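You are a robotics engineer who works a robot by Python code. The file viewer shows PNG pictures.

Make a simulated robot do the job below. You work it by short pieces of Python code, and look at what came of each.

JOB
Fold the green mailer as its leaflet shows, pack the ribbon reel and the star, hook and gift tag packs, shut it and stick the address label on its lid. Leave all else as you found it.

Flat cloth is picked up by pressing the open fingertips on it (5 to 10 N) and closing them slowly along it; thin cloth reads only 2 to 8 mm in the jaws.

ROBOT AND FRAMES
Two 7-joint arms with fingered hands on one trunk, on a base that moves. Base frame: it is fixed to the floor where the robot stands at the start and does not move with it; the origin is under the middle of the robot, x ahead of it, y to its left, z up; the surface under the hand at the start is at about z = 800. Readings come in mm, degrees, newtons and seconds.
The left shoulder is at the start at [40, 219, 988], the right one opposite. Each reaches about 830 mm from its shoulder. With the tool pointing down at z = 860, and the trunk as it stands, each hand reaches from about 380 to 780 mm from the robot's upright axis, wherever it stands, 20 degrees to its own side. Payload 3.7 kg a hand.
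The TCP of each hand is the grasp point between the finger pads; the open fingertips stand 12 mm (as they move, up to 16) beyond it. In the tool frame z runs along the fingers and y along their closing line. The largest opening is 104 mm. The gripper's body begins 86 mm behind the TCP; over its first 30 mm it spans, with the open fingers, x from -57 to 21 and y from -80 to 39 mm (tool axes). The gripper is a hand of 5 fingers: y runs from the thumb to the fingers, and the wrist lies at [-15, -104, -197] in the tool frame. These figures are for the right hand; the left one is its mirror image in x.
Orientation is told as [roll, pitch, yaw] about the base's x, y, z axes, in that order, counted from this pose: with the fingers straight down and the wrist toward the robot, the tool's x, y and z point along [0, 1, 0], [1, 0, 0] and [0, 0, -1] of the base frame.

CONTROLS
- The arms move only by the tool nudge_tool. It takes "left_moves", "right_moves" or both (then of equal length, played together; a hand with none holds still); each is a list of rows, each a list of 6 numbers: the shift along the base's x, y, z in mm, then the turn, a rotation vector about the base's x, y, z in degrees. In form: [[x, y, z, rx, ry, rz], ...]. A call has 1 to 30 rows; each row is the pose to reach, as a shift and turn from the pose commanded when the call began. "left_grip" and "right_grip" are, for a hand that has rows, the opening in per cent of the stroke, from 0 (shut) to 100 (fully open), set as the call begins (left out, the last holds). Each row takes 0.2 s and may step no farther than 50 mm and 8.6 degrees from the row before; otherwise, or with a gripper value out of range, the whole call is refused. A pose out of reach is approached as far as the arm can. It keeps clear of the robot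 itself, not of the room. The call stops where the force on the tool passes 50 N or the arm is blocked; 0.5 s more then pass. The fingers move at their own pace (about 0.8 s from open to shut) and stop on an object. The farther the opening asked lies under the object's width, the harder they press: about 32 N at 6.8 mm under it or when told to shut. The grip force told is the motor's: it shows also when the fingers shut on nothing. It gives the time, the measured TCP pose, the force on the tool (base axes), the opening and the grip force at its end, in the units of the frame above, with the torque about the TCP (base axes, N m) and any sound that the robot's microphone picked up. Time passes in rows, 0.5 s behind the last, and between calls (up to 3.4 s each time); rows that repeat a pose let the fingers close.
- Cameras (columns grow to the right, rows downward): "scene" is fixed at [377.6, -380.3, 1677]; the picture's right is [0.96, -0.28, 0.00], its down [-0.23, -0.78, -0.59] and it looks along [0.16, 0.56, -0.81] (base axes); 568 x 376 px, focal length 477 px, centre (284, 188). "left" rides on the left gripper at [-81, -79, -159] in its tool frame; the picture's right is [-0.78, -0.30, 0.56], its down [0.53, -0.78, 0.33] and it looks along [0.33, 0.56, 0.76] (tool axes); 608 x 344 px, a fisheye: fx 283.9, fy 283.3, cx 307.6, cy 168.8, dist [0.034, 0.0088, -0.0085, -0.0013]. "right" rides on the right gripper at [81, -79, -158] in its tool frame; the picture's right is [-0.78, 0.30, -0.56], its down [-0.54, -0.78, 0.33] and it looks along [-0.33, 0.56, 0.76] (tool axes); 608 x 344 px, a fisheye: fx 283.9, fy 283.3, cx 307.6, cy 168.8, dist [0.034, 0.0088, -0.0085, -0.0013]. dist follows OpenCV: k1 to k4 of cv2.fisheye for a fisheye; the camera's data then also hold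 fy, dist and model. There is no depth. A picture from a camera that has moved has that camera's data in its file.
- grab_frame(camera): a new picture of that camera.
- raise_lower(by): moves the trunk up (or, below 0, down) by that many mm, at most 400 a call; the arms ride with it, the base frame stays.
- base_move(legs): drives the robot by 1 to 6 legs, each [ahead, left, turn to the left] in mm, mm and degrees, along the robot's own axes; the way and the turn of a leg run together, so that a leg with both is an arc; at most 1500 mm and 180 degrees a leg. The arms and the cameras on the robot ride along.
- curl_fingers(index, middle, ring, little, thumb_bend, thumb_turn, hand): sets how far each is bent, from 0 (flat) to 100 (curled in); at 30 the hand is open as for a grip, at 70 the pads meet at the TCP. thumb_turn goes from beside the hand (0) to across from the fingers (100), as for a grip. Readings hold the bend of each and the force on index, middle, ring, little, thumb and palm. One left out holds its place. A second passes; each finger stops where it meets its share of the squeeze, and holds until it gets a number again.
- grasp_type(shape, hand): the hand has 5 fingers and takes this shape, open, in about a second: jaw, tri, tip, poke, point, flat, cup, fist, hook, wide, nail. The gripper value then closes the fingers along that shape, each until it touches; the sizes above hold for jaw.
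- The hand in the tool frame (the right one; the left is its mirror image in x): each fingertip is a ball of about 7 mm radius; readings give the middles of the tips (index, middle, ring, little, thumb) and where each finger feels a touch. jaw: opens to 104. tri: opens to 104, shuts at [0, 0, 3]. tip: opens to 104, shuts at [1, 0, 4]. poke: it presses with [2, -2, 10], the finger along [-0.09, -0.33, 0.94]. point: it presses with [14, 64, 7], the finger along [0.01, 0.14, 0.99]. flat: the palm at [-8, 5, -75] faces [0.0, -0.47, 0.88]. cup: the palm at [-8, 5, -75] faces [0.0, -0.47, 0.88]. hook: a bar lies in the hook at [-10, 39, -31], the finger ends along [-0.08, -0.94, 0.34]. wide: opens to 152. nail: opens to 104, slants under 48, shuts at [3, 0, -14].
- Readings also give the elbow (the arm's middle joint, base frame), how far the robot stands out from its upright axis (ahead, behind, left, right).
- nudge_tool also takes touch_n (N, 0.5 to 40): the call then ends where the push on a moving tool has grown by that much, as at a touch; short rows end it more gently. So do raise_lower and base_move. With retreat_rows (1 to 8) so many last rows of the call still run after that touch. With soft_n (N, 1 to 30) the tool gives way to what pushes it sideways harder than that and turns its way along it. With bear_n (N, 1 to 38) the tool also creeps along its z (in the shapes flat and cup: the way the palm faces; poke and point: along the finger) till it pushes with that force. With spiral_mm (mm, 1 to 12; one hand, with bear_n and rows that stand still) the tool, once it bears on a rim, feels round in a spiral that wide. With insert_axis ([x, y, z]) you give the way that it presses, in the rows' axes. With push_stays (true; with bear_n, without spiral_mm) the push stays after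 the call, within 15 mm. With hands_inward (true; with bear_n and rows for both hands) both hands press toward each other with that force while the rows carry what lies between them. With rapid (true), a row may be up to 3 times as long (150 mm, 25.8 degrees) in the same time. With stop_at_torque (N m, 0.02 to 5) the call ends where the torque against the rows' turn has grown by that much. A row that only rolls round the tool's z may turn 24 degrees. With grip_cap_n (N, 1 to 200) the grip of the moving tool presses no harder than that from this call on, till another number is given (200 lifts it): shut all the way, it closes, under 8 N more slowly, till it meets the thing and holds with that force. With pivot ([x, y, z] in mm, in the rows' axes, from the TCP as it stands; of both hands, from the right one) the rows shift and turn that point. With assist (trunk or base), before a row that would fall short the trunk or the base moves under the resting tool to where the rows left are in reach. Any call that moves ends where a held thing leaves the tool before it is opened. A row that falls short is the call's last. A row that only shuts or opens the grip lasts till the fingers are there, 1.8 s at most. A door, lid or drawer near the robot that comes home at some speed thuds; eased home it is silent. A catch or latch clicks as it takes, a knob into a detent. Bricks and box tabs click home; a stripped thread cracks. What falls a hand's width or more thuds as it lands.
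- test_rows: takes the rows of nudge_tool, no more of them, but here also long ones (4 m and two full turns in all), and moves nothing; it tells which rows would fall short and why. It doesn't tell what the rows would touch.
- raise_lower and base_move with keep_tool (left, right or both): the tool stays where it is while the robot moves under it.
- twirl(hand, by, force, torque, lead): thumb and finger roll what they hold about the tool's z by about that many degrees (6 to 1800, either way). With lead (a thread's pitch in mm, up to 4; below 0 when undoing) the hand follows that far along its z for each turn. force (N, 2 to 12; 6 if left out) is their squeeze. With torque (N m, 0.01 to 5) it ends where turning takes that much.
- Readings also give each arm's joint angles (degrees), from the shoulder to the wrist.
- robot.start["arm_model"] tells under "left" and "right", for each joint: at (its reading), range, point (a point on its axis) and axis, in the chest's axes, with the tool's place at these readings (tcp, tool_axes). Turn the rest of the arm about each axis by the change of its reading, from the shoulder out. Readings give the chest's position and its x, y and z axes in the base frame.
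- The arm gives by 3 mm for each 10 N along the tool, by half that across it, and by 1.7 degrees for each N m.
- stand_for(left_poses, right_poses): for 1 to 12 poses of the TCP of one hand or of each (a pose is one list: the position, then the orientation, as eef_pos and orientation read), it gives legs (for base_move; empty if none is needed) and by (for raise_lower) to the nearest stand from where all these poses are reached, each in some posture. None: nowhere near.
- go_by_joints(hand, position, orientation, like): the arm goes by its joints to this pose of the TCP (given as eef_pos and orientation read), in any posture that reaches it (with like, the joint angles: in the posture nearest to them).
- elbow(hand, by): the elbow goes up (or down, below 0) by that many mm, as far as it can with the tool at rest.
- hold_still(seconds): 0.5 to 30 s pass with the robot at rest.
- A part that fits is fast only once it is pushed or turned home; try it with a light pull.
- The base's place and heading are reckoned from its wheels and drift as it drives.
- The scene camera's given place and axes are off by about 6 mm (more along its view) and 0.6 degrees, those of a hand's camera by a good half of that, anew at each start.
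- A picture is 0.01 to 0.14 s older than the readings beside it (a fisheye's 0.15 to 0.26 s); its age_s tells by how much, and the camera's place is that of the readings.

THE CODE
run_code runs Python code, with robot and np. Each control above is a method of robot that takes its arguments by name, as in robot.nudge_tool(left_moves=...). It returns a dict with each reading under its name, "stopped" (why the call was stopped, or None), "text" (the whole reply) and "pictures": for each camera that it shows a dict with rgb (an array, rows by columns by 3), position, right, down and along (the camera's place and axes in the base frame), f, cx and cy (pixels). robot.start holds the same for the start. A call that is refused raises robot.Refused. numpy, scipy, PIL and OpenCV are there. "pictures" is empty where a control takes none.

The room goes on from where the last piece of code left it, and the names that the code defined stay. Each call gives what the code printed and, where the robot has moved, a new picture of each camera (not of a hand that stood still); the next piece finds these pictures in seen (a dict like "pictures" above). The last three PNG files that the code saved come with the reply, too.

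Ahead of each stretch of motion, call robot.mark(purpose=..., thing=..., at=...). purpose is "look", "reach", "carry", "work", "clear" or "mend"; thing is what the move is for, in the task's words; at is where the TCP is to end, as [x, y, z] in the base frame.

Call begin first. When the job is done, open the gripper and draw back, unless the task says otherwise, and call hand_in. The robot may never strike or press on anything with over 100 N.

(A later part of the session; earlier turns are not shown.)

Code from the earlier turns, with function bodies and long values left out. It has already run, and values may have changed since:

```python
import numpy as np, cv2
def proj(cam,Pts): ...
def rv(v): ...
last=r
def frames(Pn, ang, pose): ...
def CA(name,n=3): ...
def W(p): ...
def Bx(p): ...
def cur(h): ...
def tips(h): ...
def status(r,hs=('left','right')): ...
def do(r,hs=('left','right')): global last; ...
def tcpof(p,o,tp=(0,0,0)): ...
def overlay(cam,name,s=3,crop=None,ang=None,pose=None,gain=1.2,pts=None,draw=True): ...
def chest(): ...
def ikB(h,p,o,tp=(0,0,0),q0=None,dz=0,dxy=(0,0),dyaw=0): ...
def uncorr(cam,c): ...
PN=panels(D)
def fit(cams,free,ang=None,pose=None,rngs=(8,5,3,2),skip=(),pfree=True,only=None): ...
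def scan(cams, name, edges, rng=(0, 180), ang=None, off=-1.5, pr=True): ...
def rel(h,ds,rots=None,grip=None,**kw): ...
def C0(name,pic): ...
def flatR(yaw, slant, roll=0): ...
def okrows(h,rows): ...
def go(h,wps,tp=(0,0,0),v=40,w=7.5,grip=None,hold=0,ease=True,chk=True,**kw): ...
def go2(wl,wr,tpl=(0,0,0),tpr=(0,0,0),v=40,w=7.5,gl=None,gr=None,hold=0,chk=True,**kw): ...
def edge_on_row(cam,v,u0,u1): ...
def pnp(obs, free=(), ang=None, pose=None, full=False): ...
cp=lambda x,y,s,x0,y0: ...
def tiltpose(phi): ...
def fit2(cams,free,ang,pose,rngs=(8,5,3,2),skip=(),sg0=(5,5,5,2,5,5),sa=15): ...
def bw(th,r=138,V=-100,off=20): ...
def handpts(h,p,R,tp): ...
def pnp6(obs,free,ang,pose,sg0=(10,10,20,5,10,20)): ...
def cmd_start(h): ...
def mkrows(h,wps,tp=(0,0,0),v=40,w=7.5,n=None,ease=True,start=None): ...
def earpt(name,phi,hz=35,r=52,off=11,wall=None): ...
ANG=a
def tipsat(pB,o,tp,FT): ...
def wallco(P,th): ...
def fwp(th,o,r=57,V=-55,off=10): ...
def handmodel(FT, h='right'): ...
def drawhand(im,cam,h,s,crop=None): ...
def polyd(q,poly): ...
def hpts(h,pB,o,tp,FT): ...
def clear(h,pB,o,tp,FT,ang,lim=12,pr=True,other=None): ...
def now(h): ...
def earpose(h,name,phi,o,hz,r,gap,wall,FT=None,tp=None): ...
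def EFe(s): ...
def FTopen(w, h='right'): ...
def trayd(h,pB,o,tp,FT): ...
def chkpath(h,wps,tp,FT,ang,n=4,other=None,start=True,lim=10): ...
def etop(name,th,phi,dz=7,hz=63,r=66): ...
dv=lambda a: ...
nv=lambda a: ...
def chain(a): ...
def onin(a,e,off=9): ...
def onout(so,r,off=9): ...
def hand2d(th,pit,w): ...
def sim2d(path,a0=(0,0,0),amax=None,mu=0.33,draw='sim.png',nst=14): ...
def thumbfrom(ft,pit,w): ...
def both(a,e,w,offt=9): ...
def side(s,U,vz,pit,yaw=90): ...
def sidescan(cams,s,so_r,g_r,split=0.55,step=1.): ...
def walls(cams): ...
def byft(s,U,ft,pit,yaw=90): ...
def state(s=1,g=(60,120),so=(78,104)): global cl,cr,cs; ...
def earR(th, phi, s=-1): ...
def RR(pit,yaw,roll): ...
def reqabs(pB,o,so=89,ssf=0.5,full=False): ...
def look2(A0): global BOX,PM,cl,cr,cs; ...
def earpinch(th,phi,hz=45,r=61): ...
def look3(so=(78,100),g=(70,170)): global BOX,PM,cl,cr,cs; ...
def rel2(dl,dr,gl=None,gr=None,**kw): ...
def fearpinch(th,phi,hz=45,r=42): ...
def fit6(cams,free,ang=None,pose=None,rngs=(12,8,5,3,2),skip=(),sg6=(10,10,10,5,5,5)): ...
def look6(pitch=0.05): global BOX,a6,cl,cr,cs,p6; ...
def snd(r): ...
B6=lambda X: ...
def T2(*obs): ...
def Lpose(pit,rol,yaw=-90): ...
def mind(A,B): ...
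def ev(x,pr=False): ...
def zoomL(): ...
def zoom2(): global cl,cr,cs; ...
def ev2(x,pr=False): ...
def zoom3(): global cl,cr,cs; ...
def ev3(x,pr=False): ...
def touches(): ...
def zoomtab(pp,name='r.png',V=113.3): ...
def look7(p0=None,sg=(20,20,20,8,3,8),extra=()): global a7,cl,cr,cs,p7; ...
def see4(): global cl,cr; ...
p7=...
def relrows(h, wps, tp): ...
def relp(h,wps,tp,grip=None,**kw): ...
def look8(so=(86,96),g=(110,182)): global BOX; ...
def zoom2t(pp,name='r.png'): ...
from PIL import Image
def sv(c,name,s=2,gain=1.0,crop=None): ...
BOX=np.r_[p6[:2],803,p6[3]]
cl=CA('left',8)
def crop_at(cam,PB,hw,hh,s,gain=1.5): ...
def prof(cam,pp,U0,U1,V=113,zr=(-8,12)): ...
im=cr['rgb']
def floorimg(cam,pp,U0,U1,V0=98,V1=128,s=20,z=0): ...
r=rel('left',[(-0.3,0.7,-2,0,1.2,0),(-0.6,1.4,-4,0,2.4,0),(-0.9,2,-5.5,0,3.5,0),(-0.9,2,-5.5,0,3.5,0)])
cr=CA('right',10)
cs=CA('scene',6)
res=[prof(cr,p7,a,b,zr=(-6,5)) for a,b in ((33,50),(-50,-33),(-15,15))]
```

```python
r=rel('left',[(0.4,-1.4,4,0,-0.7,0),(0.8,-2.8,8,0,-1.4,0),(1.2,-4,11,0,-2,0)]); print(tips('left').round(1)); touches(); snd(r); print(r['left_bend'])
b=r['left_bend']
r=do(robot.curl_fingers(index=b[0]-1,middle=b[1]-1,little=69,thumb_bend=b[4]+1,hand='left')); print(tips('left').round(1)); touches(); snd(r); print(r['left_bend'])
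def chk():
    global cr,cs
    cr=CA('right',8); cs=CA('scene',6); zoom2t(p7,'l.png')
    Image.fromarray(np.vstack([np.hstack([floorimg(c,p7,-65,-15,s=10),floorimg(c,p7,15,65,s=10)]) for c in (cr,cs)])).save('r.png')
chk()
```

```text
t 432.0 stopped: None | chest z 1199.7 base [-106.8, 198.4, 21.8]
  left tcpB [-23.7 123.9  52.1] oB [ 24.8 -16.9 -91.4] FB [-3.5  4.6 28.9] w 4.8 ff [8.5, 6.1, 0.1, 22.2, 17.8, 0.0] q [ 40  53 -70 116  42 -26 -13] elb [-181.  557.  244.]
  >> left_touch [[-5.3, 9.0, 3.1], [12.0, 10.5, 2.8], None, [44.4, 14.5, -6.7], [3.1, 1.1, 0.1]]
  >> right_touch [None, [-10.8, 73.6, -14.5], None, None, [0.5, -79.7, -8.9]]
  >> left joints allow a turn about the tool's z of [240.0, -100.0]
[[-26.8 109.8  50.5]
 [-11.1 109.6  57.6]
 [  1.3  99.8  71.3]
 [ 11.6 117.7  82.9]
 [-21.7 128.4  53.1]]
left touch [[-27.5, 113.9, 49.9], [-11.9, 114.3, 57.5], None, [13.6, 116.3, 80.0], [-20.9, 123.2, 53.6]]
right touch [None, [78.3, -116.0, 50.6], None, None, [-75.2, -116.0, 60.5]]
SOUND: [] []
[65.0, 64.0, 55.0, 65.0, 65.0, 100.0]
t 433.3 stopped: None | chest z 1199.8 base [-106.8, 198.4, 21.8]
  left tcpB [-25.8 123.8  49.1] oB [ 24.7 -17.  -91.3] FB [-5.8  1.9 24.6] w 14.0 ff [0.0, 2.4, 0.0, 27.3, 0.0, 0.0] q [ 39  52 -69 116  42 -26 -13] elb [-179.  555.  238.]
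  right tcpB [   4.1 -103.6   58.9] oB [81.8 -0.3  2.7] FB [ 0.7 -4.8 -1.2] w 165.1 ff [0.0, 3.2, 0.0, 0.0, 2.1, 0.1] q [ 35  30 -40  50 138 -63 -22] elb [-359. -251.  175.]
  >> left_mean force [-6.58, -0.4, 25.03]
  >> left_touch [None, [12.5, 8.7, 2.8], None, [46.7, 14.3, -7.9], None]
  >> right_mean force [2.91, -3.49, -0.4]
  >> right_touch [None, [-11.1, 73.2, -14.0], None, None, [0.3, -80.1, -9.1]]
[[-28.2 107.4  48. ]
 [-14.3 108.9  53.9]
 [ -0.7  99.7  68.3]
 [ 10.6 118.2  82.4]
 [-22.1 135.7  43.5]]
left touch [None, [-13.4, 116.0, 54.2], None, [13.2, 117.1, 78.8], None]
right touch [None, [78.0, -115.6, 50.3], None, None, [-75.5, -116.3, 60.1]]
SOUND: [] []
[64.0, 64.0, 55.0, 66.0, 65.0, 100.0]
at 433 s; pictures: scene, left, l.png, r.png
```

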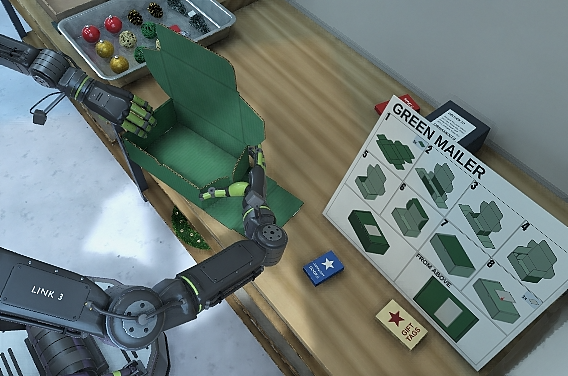

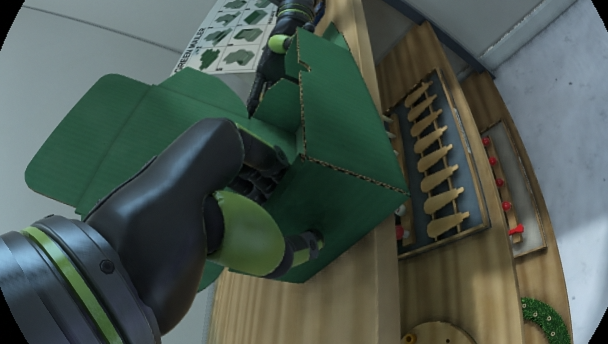

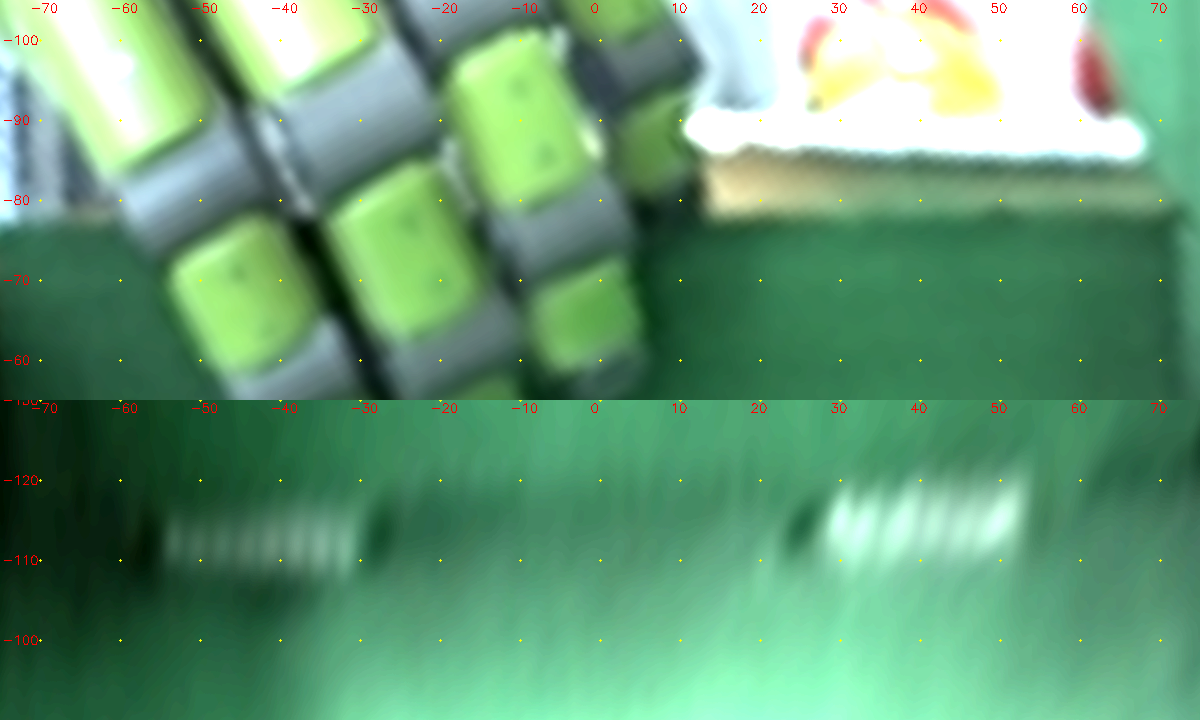

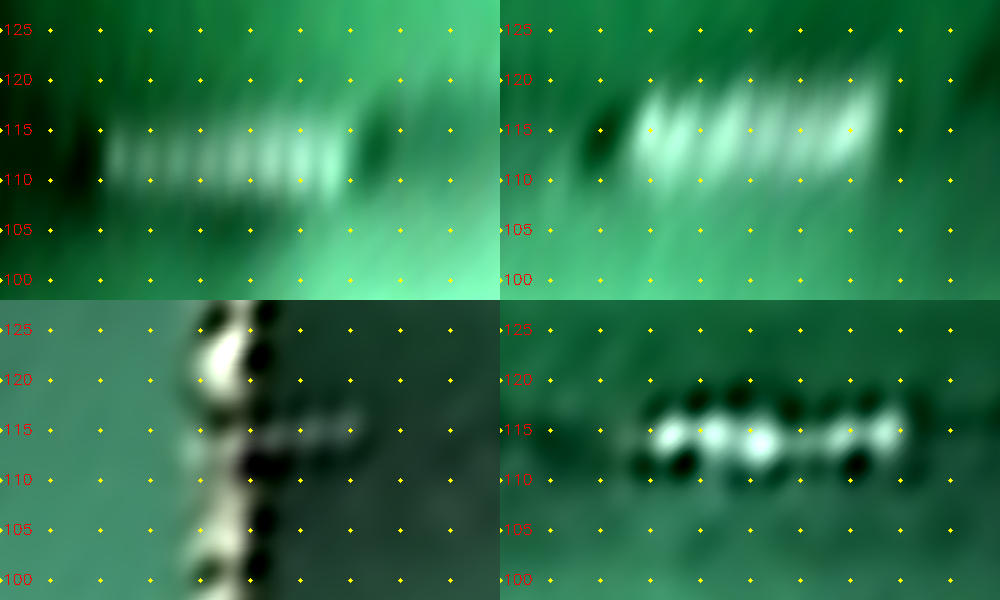

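```python
r=do(robot.curl_fingers(middle=62,index=63,little=69,hand='left'),('left',)); print(tips('left').round(1)); snd(r); print(r['left_bend'])
d=np.array([0.9,-2.0,6.5])
r=rel('left',[d*k/5 for k in range(1,6)]); print(tips('left').round(1)); touches(); snd(r); print(r['left_bend'])
chk()
```

```text
t 434.4 stopped: None | chest z 1199.8 base [-106.8, 198.4, 21.8]
  left tcpB [-24.6 124.3  48.7] oB [ 24.5 -16.8 -91.2] FB [-5.5  3.2 23.2] w 15.1 ff [0.0, 0.2, 0.1, 25.9, 0.1, 0.1] q [ 39  52 -70 116  42 -26 -13] elb [-179.  555.  238.]
  >> left_mean force [-6.27, -1.39, 23.23]
  >> left_touch [None, None, None, [45.4, 15.6, -9.0], None]
  >> right_mean force [2.74, -3.29, -0.44]
  >> right_touch [None, [-10.9, 72.9, -14.4], None, None, [-0.2, -80.2, -9.5]]
[[-29.2 106.7  47.6]
 [-13.2 108.3  53.6]
 [  0.6 100.2  67.7]
 [ 12.9 118.5  83.4]
 [-21.  136.2  43.1]]
SOUND: [] []
[63.0, 62.0, 55.0, 65.0, 65.0, 100.0]
t 435.9 stopped: None | chest z 1201.1 base [-106.8, 198.4, 21.8]
  left tcpB [-23.4 123.4  50.6] oB [ 23.4 -16.2 -90.8] FB [-3.6  1.5 14.1] w 15.1 ff [0.0, 0.0, 0.1, 14.3, 0.0, 0.0] q [ 40  52 -70 116  43 -27 -13] elb [-178.  553.  242.]
  >> left_touch [None, None, None, [45.2, 14.0, -10.0], None]
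  >> right_touch [None, [-11.1, 72.4, -14.5], None, None, [0.2, -80.9, -9.5]]
  >> left joints allow a turn about the tool's z of [240.0, -100.0]
[[-27.9 105.8  49.4]
 [-10.6 108.2  54.2]
 [  2.2  99.1  68.9]
 [ 12.6 117.   83.4]
 [-19.9 135.4  45.1]]
left touch [None, None, None, [14.0, 117.0, 80.6], None]
right touch [None, [79.1, -116.3, 49.4], None, None, [-74.4, -117.0, 59.6]]
SOUND: [] []
[63.0, 62.0, 55.0, 66.0, 65.0, 100.0]
at 436 s; pictures: scene, l.png, r.png
```

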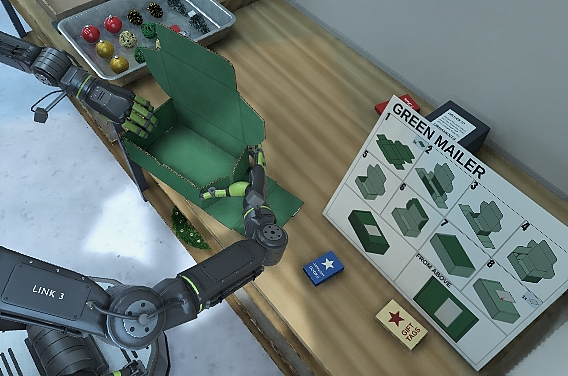

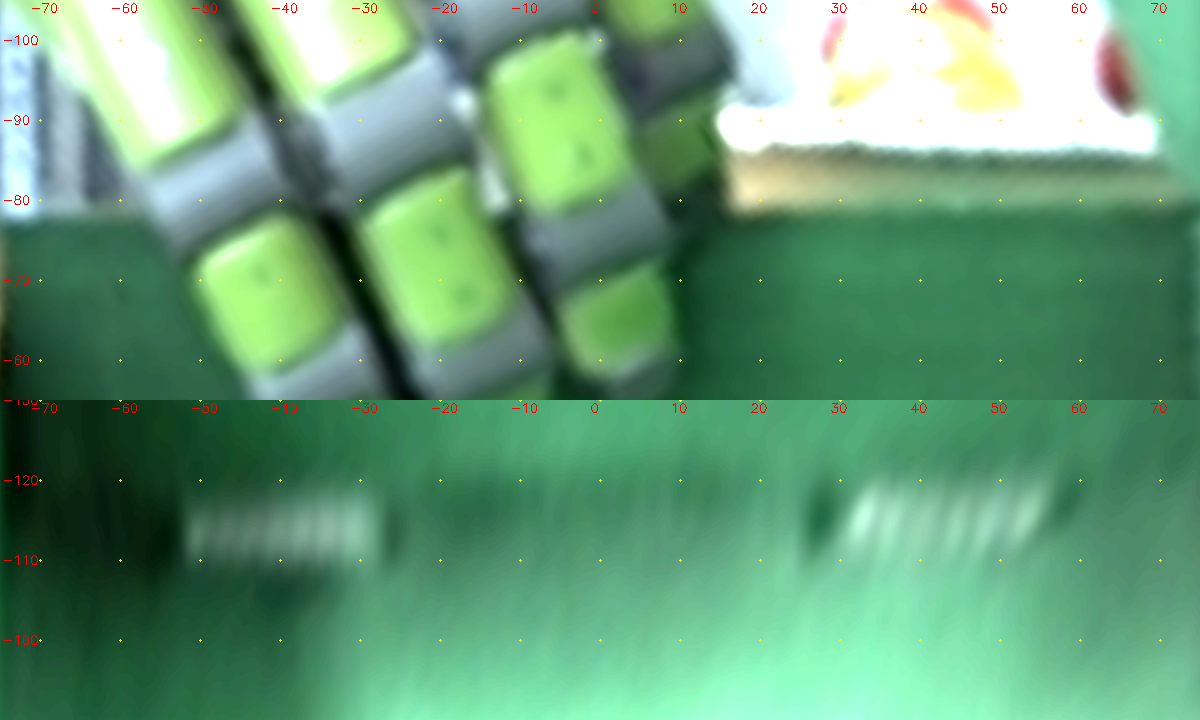

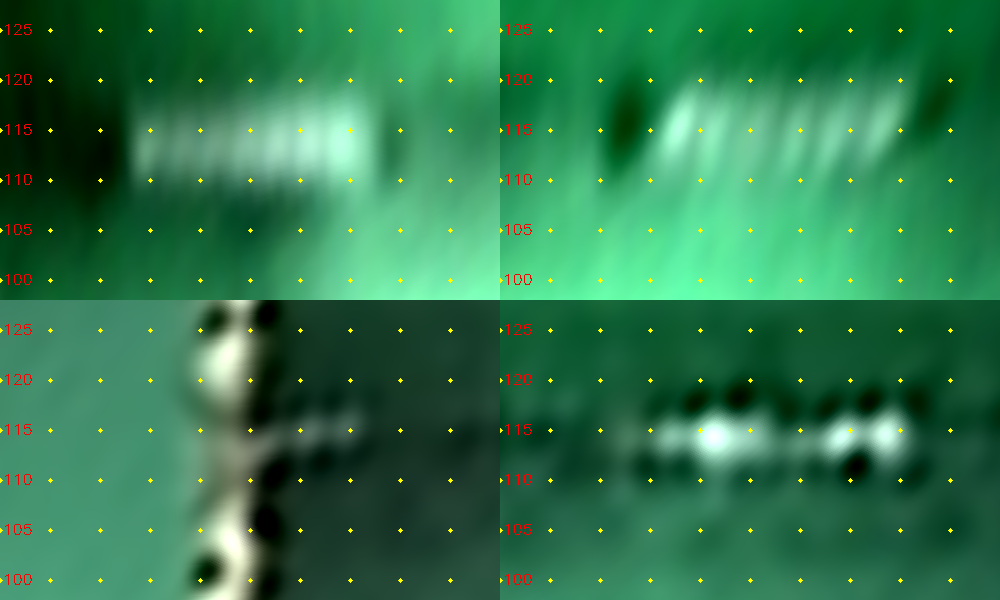

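```python
d=np.array([0.6,-1.2,4.2])
r=rel('left',[d*k/4 for k in range(1,5)]); print(tips('left').round(1)); touches(); snd(r); print(r['left_bend'])
chk()
```

```text
t 436.9 stopped: None | chest z 1201.1 base [-106.8, 198.4, 21.8]
  left tcpB [-22.6 122.4  50. ] oB [ 22.9 -16.1 -90.5] FB [-3.6  2.  10.3] w 15.1 ff [0.1, 0.0, 0.0, 9.9, 0.1, 0.1] q [ 41  52 -70 116  44 -28 -13] elb [-174.  554.  244.]
  >> left_touch [None, None, None, [44.2, 13.2, -9.5], None]
  >> right_touch [None, [-9.5, 72.4, -14.5], None, None, [0.2, -80.3, -9.1]]
  >> left joints allow a turn about the tool's z of [250.0, -110.0]
[[-27.1 104.8  48.8]
 [-10.2 107.1  54.7]
 [  3.2  98.2  68. ]
 [ 13.2 117.6  82.3]
 [-19.2 134.5  44.5]]
left touch [None, None, None, [14.4, 116.6, 78.6], None]
right touch [None, [79.4, -116.0, 50.8], None, None, [-73.4, -116.5, 59.3]]
SOUND: [] []
[63.0, 63.0, 55.0, 67.0, 65.0, 100.0]
at 437 s; pictures: scene, l.png, r.png
```

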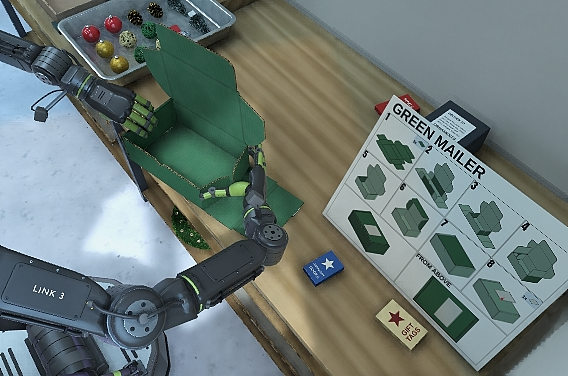

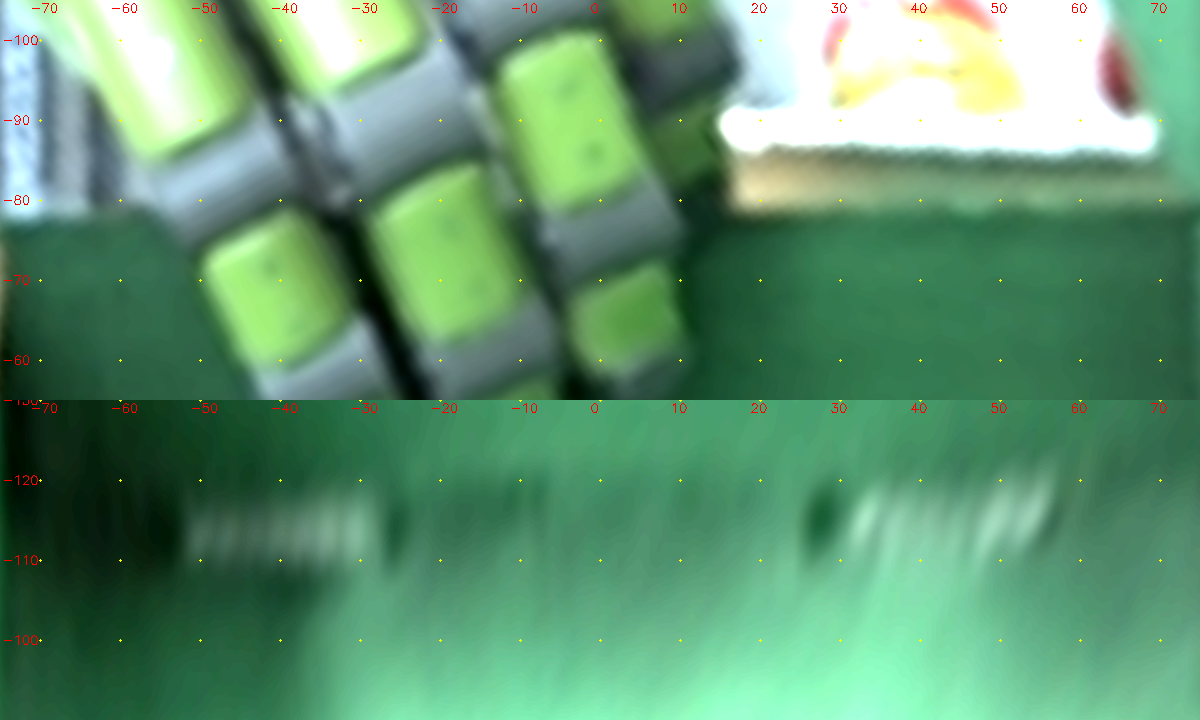

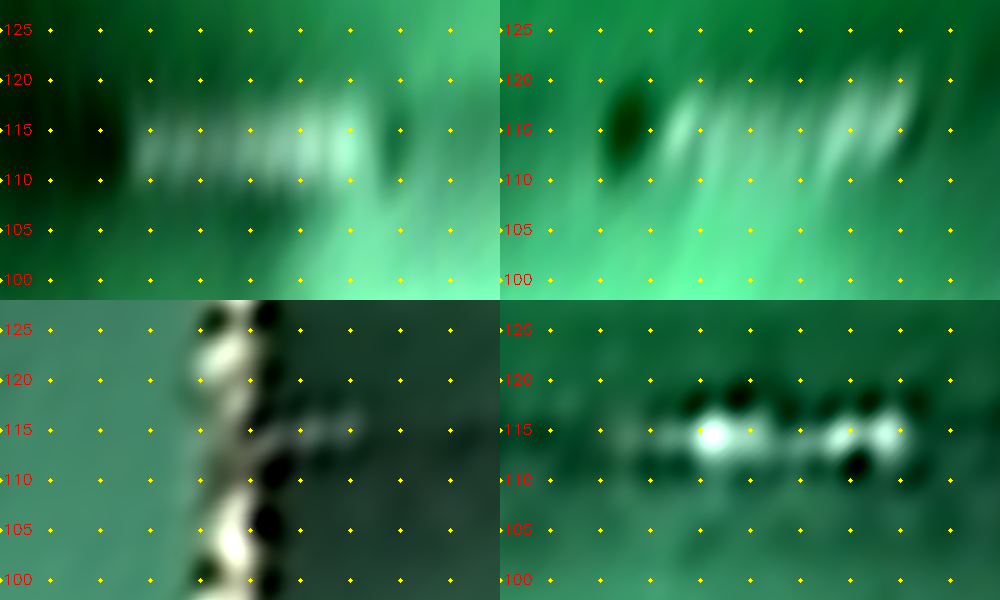

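```python
d=np.array([0.5,-0.9,3.8])
r=rel('left',[d*k/4 for k in range(1,5)]); print(tips('left').round(1)); touches(); snd(r); print(r['left_bend'])
chk()
```

```text
t 438.1 stopped: None | chest z 1200.5 base [-106.8, 198.5, 21.8]
  left tcpB [-22.1 123.4  49.3] oB [ 21.6 -15.4 -90.2] FB [-0.1  0.6  2.6] w 16.6 ff [0.6, 0.9, 0.0, 0.8, 2.2, 0.0] q [ 42  52 -71 115  46 -28 -13] elb [-174.  551.  245.]
  >> left_touch [[-5.7, 9.8, 3.8], [11.0, 10.1, 5.6], None, [42.7, 9.9, -11.7], [1.9, -8.0, 5.6]]
  >> right_touch [None, [-9.9, 67.4, -14.3], None, None, [0.4, -80.6, -7.1]]
  >> left joints allow a turn about the tool's z of [250.0, -110.0]
[[-26.7 105.9  47.9]
 [ -9.6 108.   53.6]
 [  4.1  98.9  66.5]
 [ 14.4 115.3  81.3]
 [-18.8 136.6  43.9]]
left touch [[-26.0, 112.5, 46.5], [-9.8, 113.4, 50.9], None, [13.3, 120.8, 77.6], [-18.2, 129.9, 42.8]]
right touch [None, [75.3, -113.2, 48.9], None, None, [-73.0, -112.1, 58.1]]
SOUND: [] []
[63.0, 62.0, 55.0, 66.0, 66.0, 100.0]
at 438 s; pictures: scene, l.png, r.png
```

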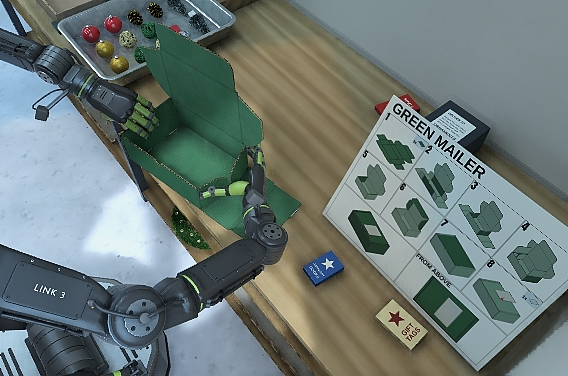

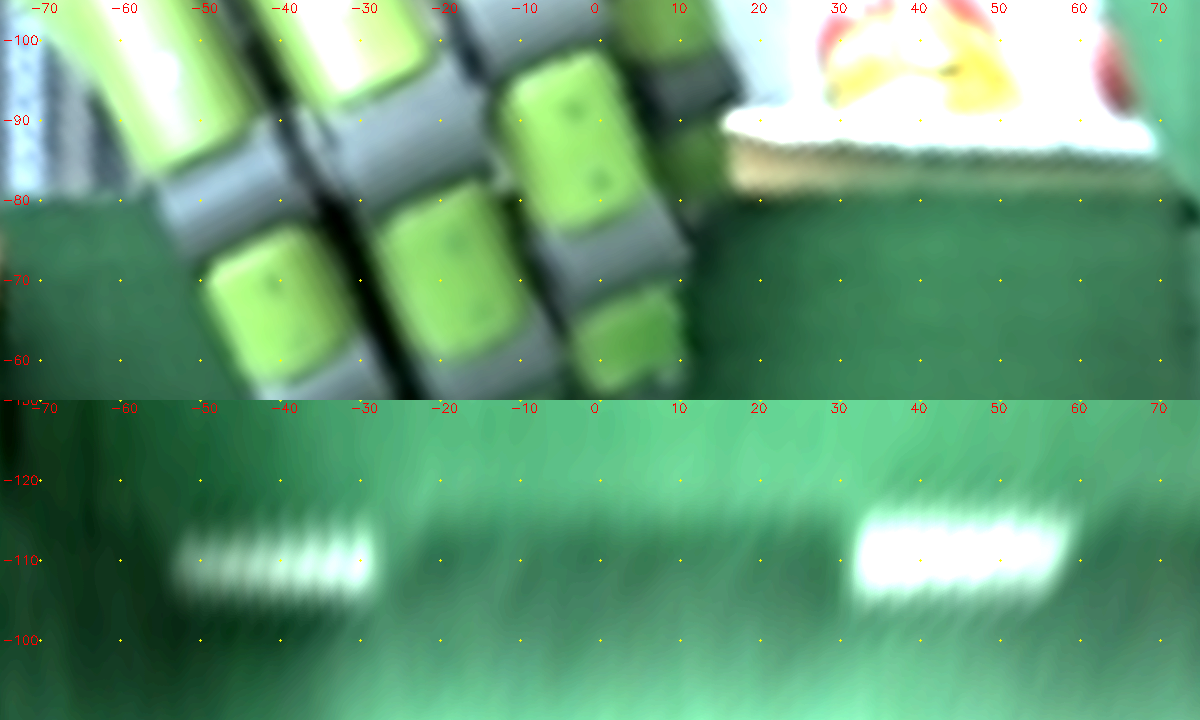

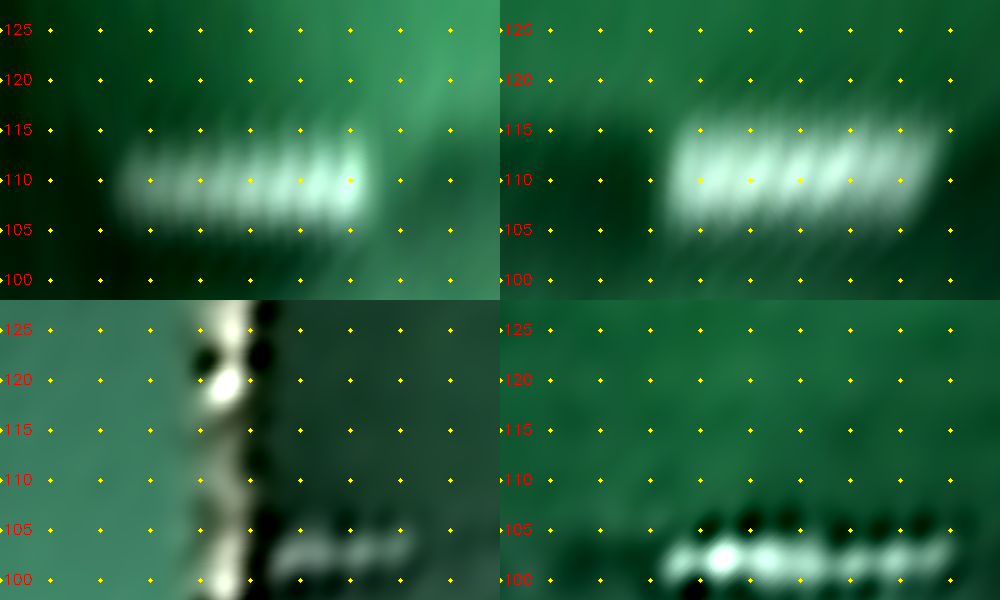

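```python
robot.mark(purpose='mend',thing='left inner wall of the green mailer (tabs popped out)',at=W([-22,123,50]).round().tolist())
r=do(robot.curl_fingers(middle=10,hand='right'),('right',)); touches(); print(r['right_bend'])
r=do(robot.curl_fingers(index=68,middle=67,little=56,thumb_bend=73,hand='left')); print(tips('left').round(1)); touches(); snd(r); print(r['left_bend'])
look8(); print(p7,ANG['front'],ANG['back'])
```

```text
t 439.2 stopped: None | chest z 1200.5 base [-106.8, 198.4, 21.8]
  right tcpB [   6.9 -101.    56.7] oB [81.8  0.   2.9] FB [ 0.2 -0.3 -0.5] w 164.4 ff [0.0, 0.1, 0.0, 0.0, 0.7, 0.0] q [ 35  30 -40  51 138 -63 -22] elb [-359. -251.  175.]
  >> left_mean force [-0.04, 0.55, 1.86]
  >> left_touch [[-5.9, 9.9, 4.1], [11.9, 10.2, 5.0], None, None, [-0.7, -8.0, 5.4]]
  >> right_mean force [0.24, -0.62, 0.21]
  >> right_touch [None, None, None, None, [1.3, -81.2, -7.1]]
left touch [[-27.0, 110.8, 45.1], [-10.1, 112.0, 50.6], None, None, [-21.6, 128.3, 41.0]]
right touch [None, None, None, None, [-73.8, -111.9, 59.0]]
[0.0, 10.0, 0.0, 0.0, 0.0, 100.0]
t 440.1 stopped: None | chest z 1200.5 base [-106.8, 198.4, 21.8]
  left tcpB [-21.6 122.9  49. ] oB [ 21.4 -15.3 -90.1] FB [-0.9  2.4  2.4] w 5.0 ff [3.4, 3.7, 0.0, 0.1, 9.3, 0.1] q [ 42  52 -71 115  46 -28 -13] elb [-173.  551.  245.]
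  right tcpB [   5.1 -100.9   57.7] oB [81.8  0.   3.2] FB [ 0.5 -2.4  0. ] w 164.9 ff [0.0, 0.0, 0.1, 0.0, 2.4, 0.0] q [ 35  30 -40  50 138 -64 -22] elb [-355. -250.  177.]
  >> left_mean force [-1.11, 2.04, 1.23]
  >> left_touch [[-5.7, 4.9, 4.8], [11.6, 7.7, 4.0], None, None, [-0.4, -4.0, 5.0]]
  >> right_mean force [0.75, -1.57, 0.16]
  >> right_touch [None, None, None, None, [-0.5, -82.3, -7.9]]
[[-24.5 111.7  45.9]
 [ -8.3 111.1  51.4]
 [  4.6  98.4  66. ]
 [ 14.  103.4  81.9]
 [-20.7 130.3  43.3]]
left touch [[-25.2, 116.5, 44.0], [-9.3, 115.6, 51.5], None, None, [-20.1, 125.5, 43.3]]
right touch [None, None, None, None, [-76.6, -113.4, 58.3]]
SOUND: [] []
[66.0, 65.0, 55.0, 56.0, 72.0, 100.0]
n [42, 74, 100] med 0.3 [361.9 356.3 802.5  35.6   0.8   0.1] {'back': 85.0}
front [(90.5, 0.204), (91.0, 0.103), (91.0, 0.162)]
[361.9 356.3 802.5  35.6   0.8   0.1] 90.5 85.02665378948329
at 440 s; pictures: scene, left, s.png, l.png, r.png
```

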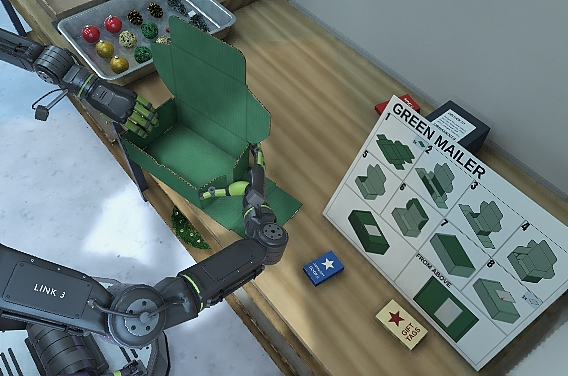

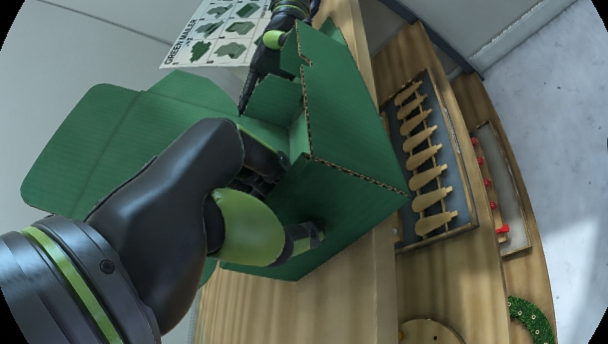

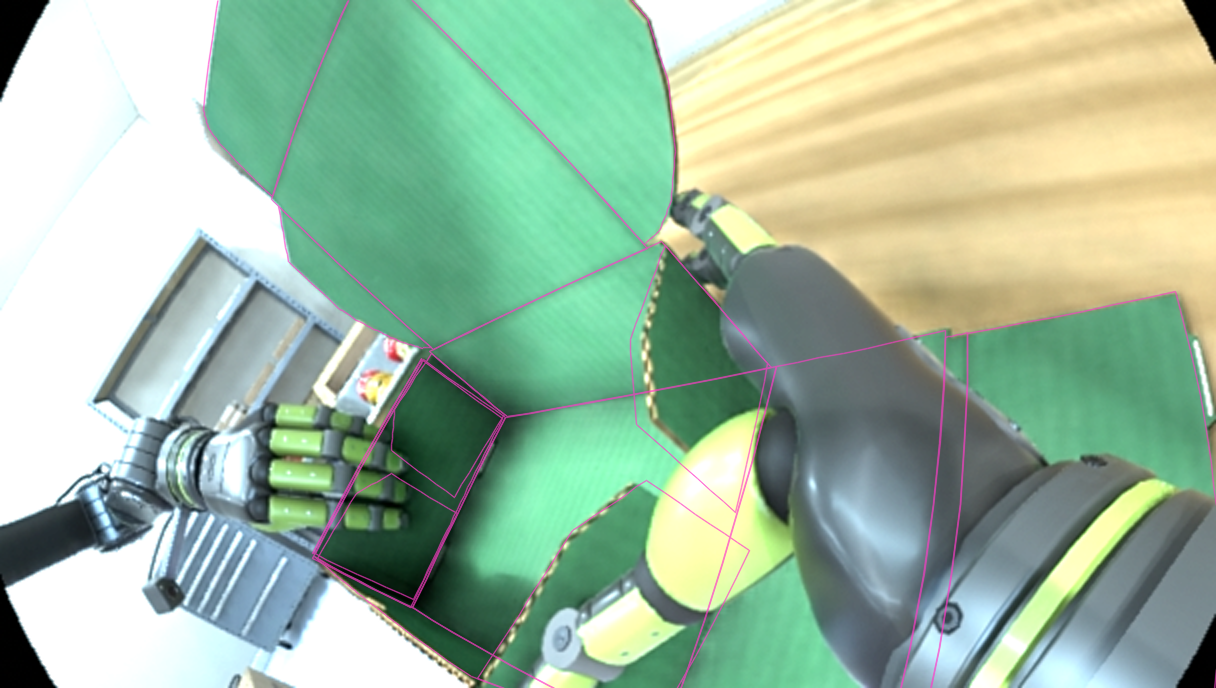

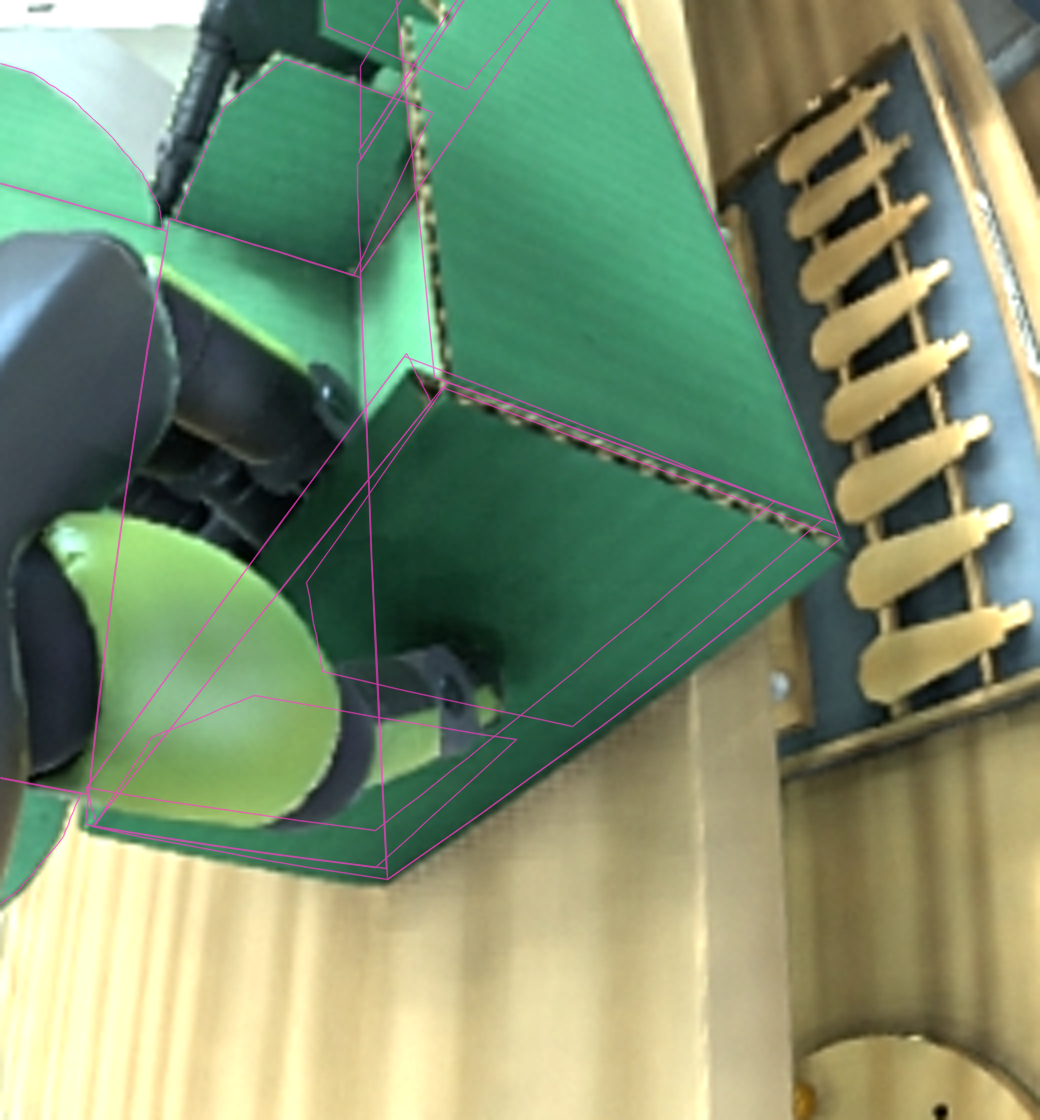

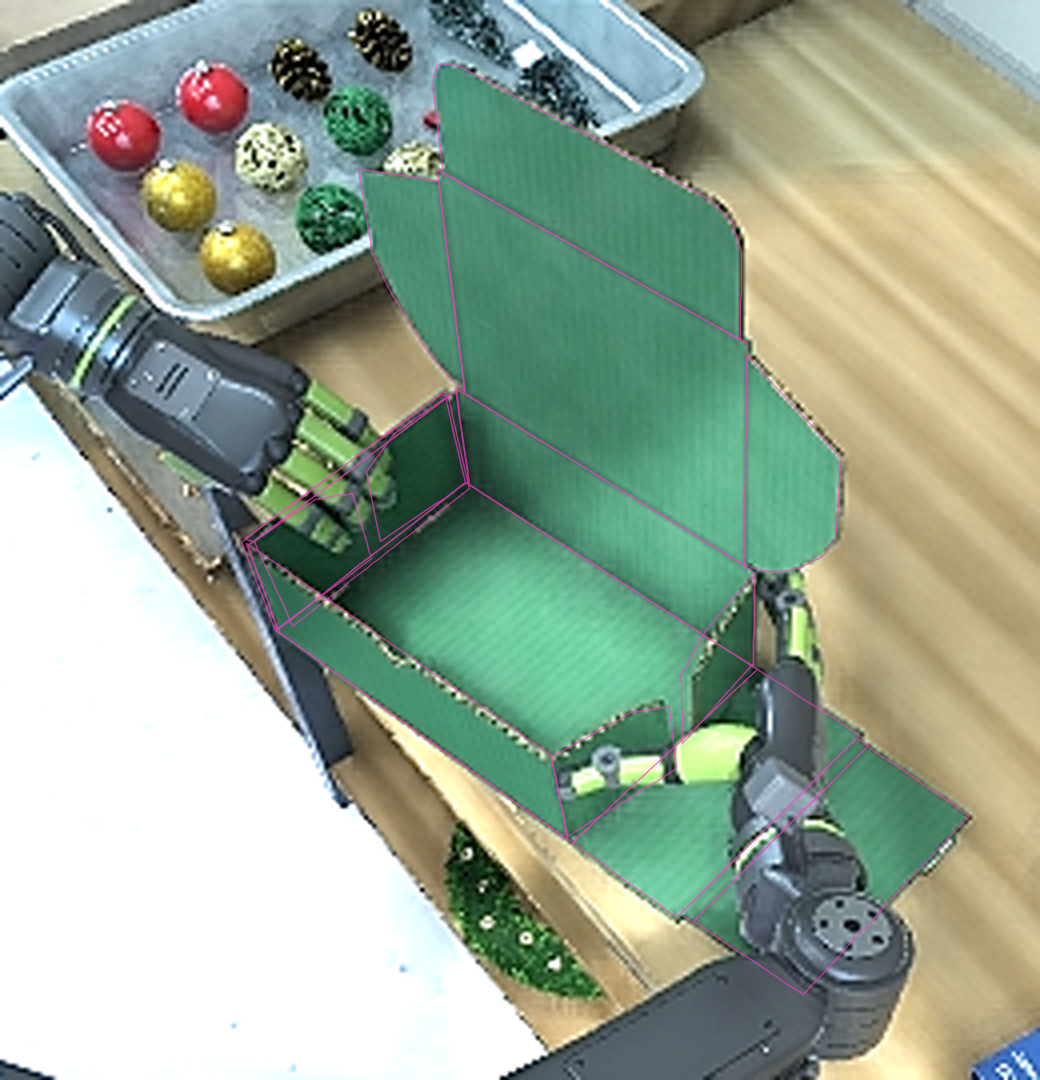

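```python
dl=[(0,0,-0.5,0,-3,0),(-0.2,0.3,-1,0,-8,0),(-0.4,0.5,-1,0,-12,0),(-0.5,0.5,-1,0,-14,0)]
dr=[(-0.8,0,0),(-1.6,0,0),(-2.4,0,0),(-3,0,0)]
Rb=rv([0,0,BOX[3]]); okrows('left',np.array([np.r_[Rb@np.array(d[:3],float),Rb@np.array(d[3:],float)] for d in dl]))
r=rel2(dl,dr); print(tips('left').round(1)); touches()
p,R=cur('left'); print('little shut would be',Bx(p+R@np.array([42.3,10.5,-12.])).round(1))
cr=CA('right',6); zoom2t(p7)
```

```text
t 441.4 stopped: None | chest z 1200.5 base [-106.8, 198.4, 21.8]
  left tcpB [-21.9 124.3  46.4] oB [ 36.  -15.  -94.1] FB [0.7 2.4 0.3] w 5.8 ff [1.1, 4.6, 0.0, 0.1, 8.2, 0.0] q [ 30  50 -63 119  22 -28 -10] elb [-202.  557.  212.]
  right tcpB [   3.6 -101.8   57.2] oB [81.8  0.   3.2] FB [-0.5 -2.2  0.1] w 164.9 ff [0.0, 0.1, 0.0, 0.1, 2.1, 0.0] q [ 35  30 -40  51 138 -63 -22] elb [-360. -253.  177.]
  >> left_touch [[-6.0, 7.1, 3.1], [11.6, 9.4, 4.9], None, None, [-2.0, -2.5, 4.7]]
  >> right_touch [None, None, None, None, [0.3, -82.3, -7.2]]
  >> left joints allow a turn about the tool's z of [250.0, -70.0]
  >> right joints allow a turn about the tool's z of [110.0, -20.0]
[[-24.6 111.2  42.3]
 [-10.9 111.4  51.3]
 [ -0.7  99.8  69.4]
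 [  4.6 104.8  87. ]
 [-20.4 131.   40.3]]
left touch [[-25.6, 116.1, 42.4], [-10.3, 115.1, 51.6], None, None, [-20.7, 125.4, 40.9]]
right touch [None, None, None, None, [-78.2, -113.5, 58.5]]
little shut would be [  5.1 121.2  82.5]
at 441 s; pictures: scene, left, r.png
```

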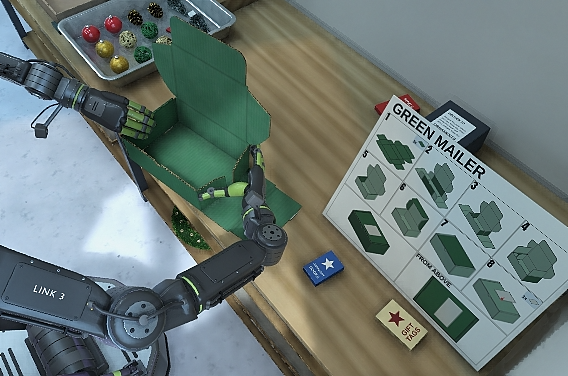

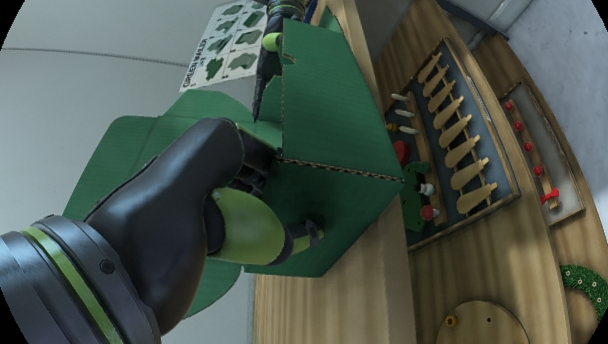

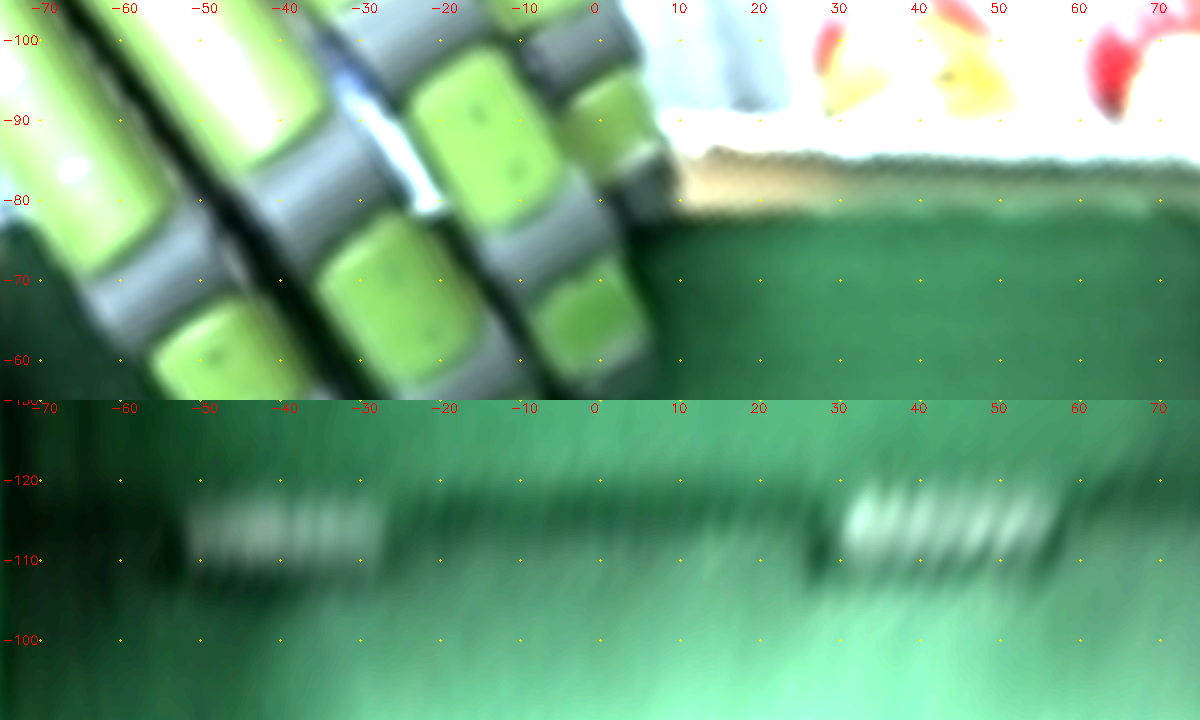

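```python
dl=[(0,0,0.3,2,-1.5,0),(0,0,0.8,4,-3,0)]
r=rel('left',dl); print(tips('left').round(1)); touches()
p,R=cur('left'); print('little shut would be',Bx(p+R@np.array([42.3,10.5,-12.])).round(1))
print(clear('left',Bx(p),rv([0,0,-BOX[3]])@R,(0,0,0),last['left_fingertips'],{},pr=False))
r=do(robot.curl_fingers(little=71,hand='left'),('left',)); print(tips('left').round(1)); touches(); print(r['left_bend'])
cr=CA('right',6); zoom2t(p7)
```

```text
t 442.3 stopped: None | chest z 1200.5 base [-106.8, 198.4, 21.8]
  left tcpB [-24.7 123.3  47.4] oB [ 38.6 -10.8 -94.7] FB [1.  1.6 0.2] w 4.8 ff [5.5, 3.0, 0.0, 0.1, 9.7, 0.0] q [ 30  49 -63 120  19 -33 -11] elb [-205.  550.  213.]
  >> left_touch [[-6.3, 5.3, 2.8], [11.7, 6.3, 4.6], None, None, [-2.3, -4.9, 5.8]]
  >> right_touch [None, None, None, None, [-0.1, -81.5, -6.7]]
  >> left joints allow a turn about the tool's z of [240.0, -80.0]
[[-28.9 113.3  41.6]
 [-13.4 111.9  52.9]
 [ -4.6  97.2  69.7]
 [ -0.2 100.9  87.8]
 [-23.1 132.5  40.7]]
left touch [[-28.4, 117.2, 42.4], [-13.2, 116.8, 52.2], None, None, [-22.6, 126.8, 40.6]]
right touch [None, None, None, None, [-77.2, -112.5, 58.0]]
little shut would be [  0.5 117.6  84.5]
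{'front': (6, 'I1', 'in', [-165, 103]), 'efL': (-3, 'I3', 'in', [-120, 166]), 'soL': (1, 'I3', 'in', [-29, 162]), 'ssL': (3, 'I1', 'in', [-61, 218]), 'siL': (-7, 'I3', 'out', [-33, 239])}
t 443.2 stopped: None | chest z 1200.5 base [-106.8, 198.4, 21.8]
  left tcpB [-24.7 123.1  47.5] oB [ 38.5 -10.6 -94.8] FB [0.5 0.1 0.7] w 5.3 ff [2.9, 3.2, 0.0, 1.4, 7.7, 0.0] q [ 30  49 -64 120  19 -33 -11] elb [-202.  548.  211.]
  >> left_mean force [-0.65, 0.86, 0.0]
  >> left_touch [[-5.4, 5.0, 2.5], [11.7, 7.3, 3.5], None, [39.4, 9.3, -9.3], [-1.4, -3.6, 5.4]]
  >> right_mean force [0.8, -1.14, -0.13]
  >> right_touch [None, None, None, None, [0.2, -81.8, -6.3]]
[[-27.3 113.   43.2]
 [-12.9 110.7  52.9]
 [ -4.6  96.9  69.6]
 [  0.1 118.4  85.2]
 [-23.  130.8  42.1]]
left touch [[-27.9, 117.5, 43.2], [-13.9, 115.9, 53.3], None, [-0.0, 117.8, 80.5], [-22.2, 125.5, 41.8]]
right touch [None, None, None, None, [-77.7, -112.5, 58.3]]
[67.0, 65.0, 55.0, 70.0, 72.0, 100.0]
at 443 s; pictures: scene, left, r.png
```

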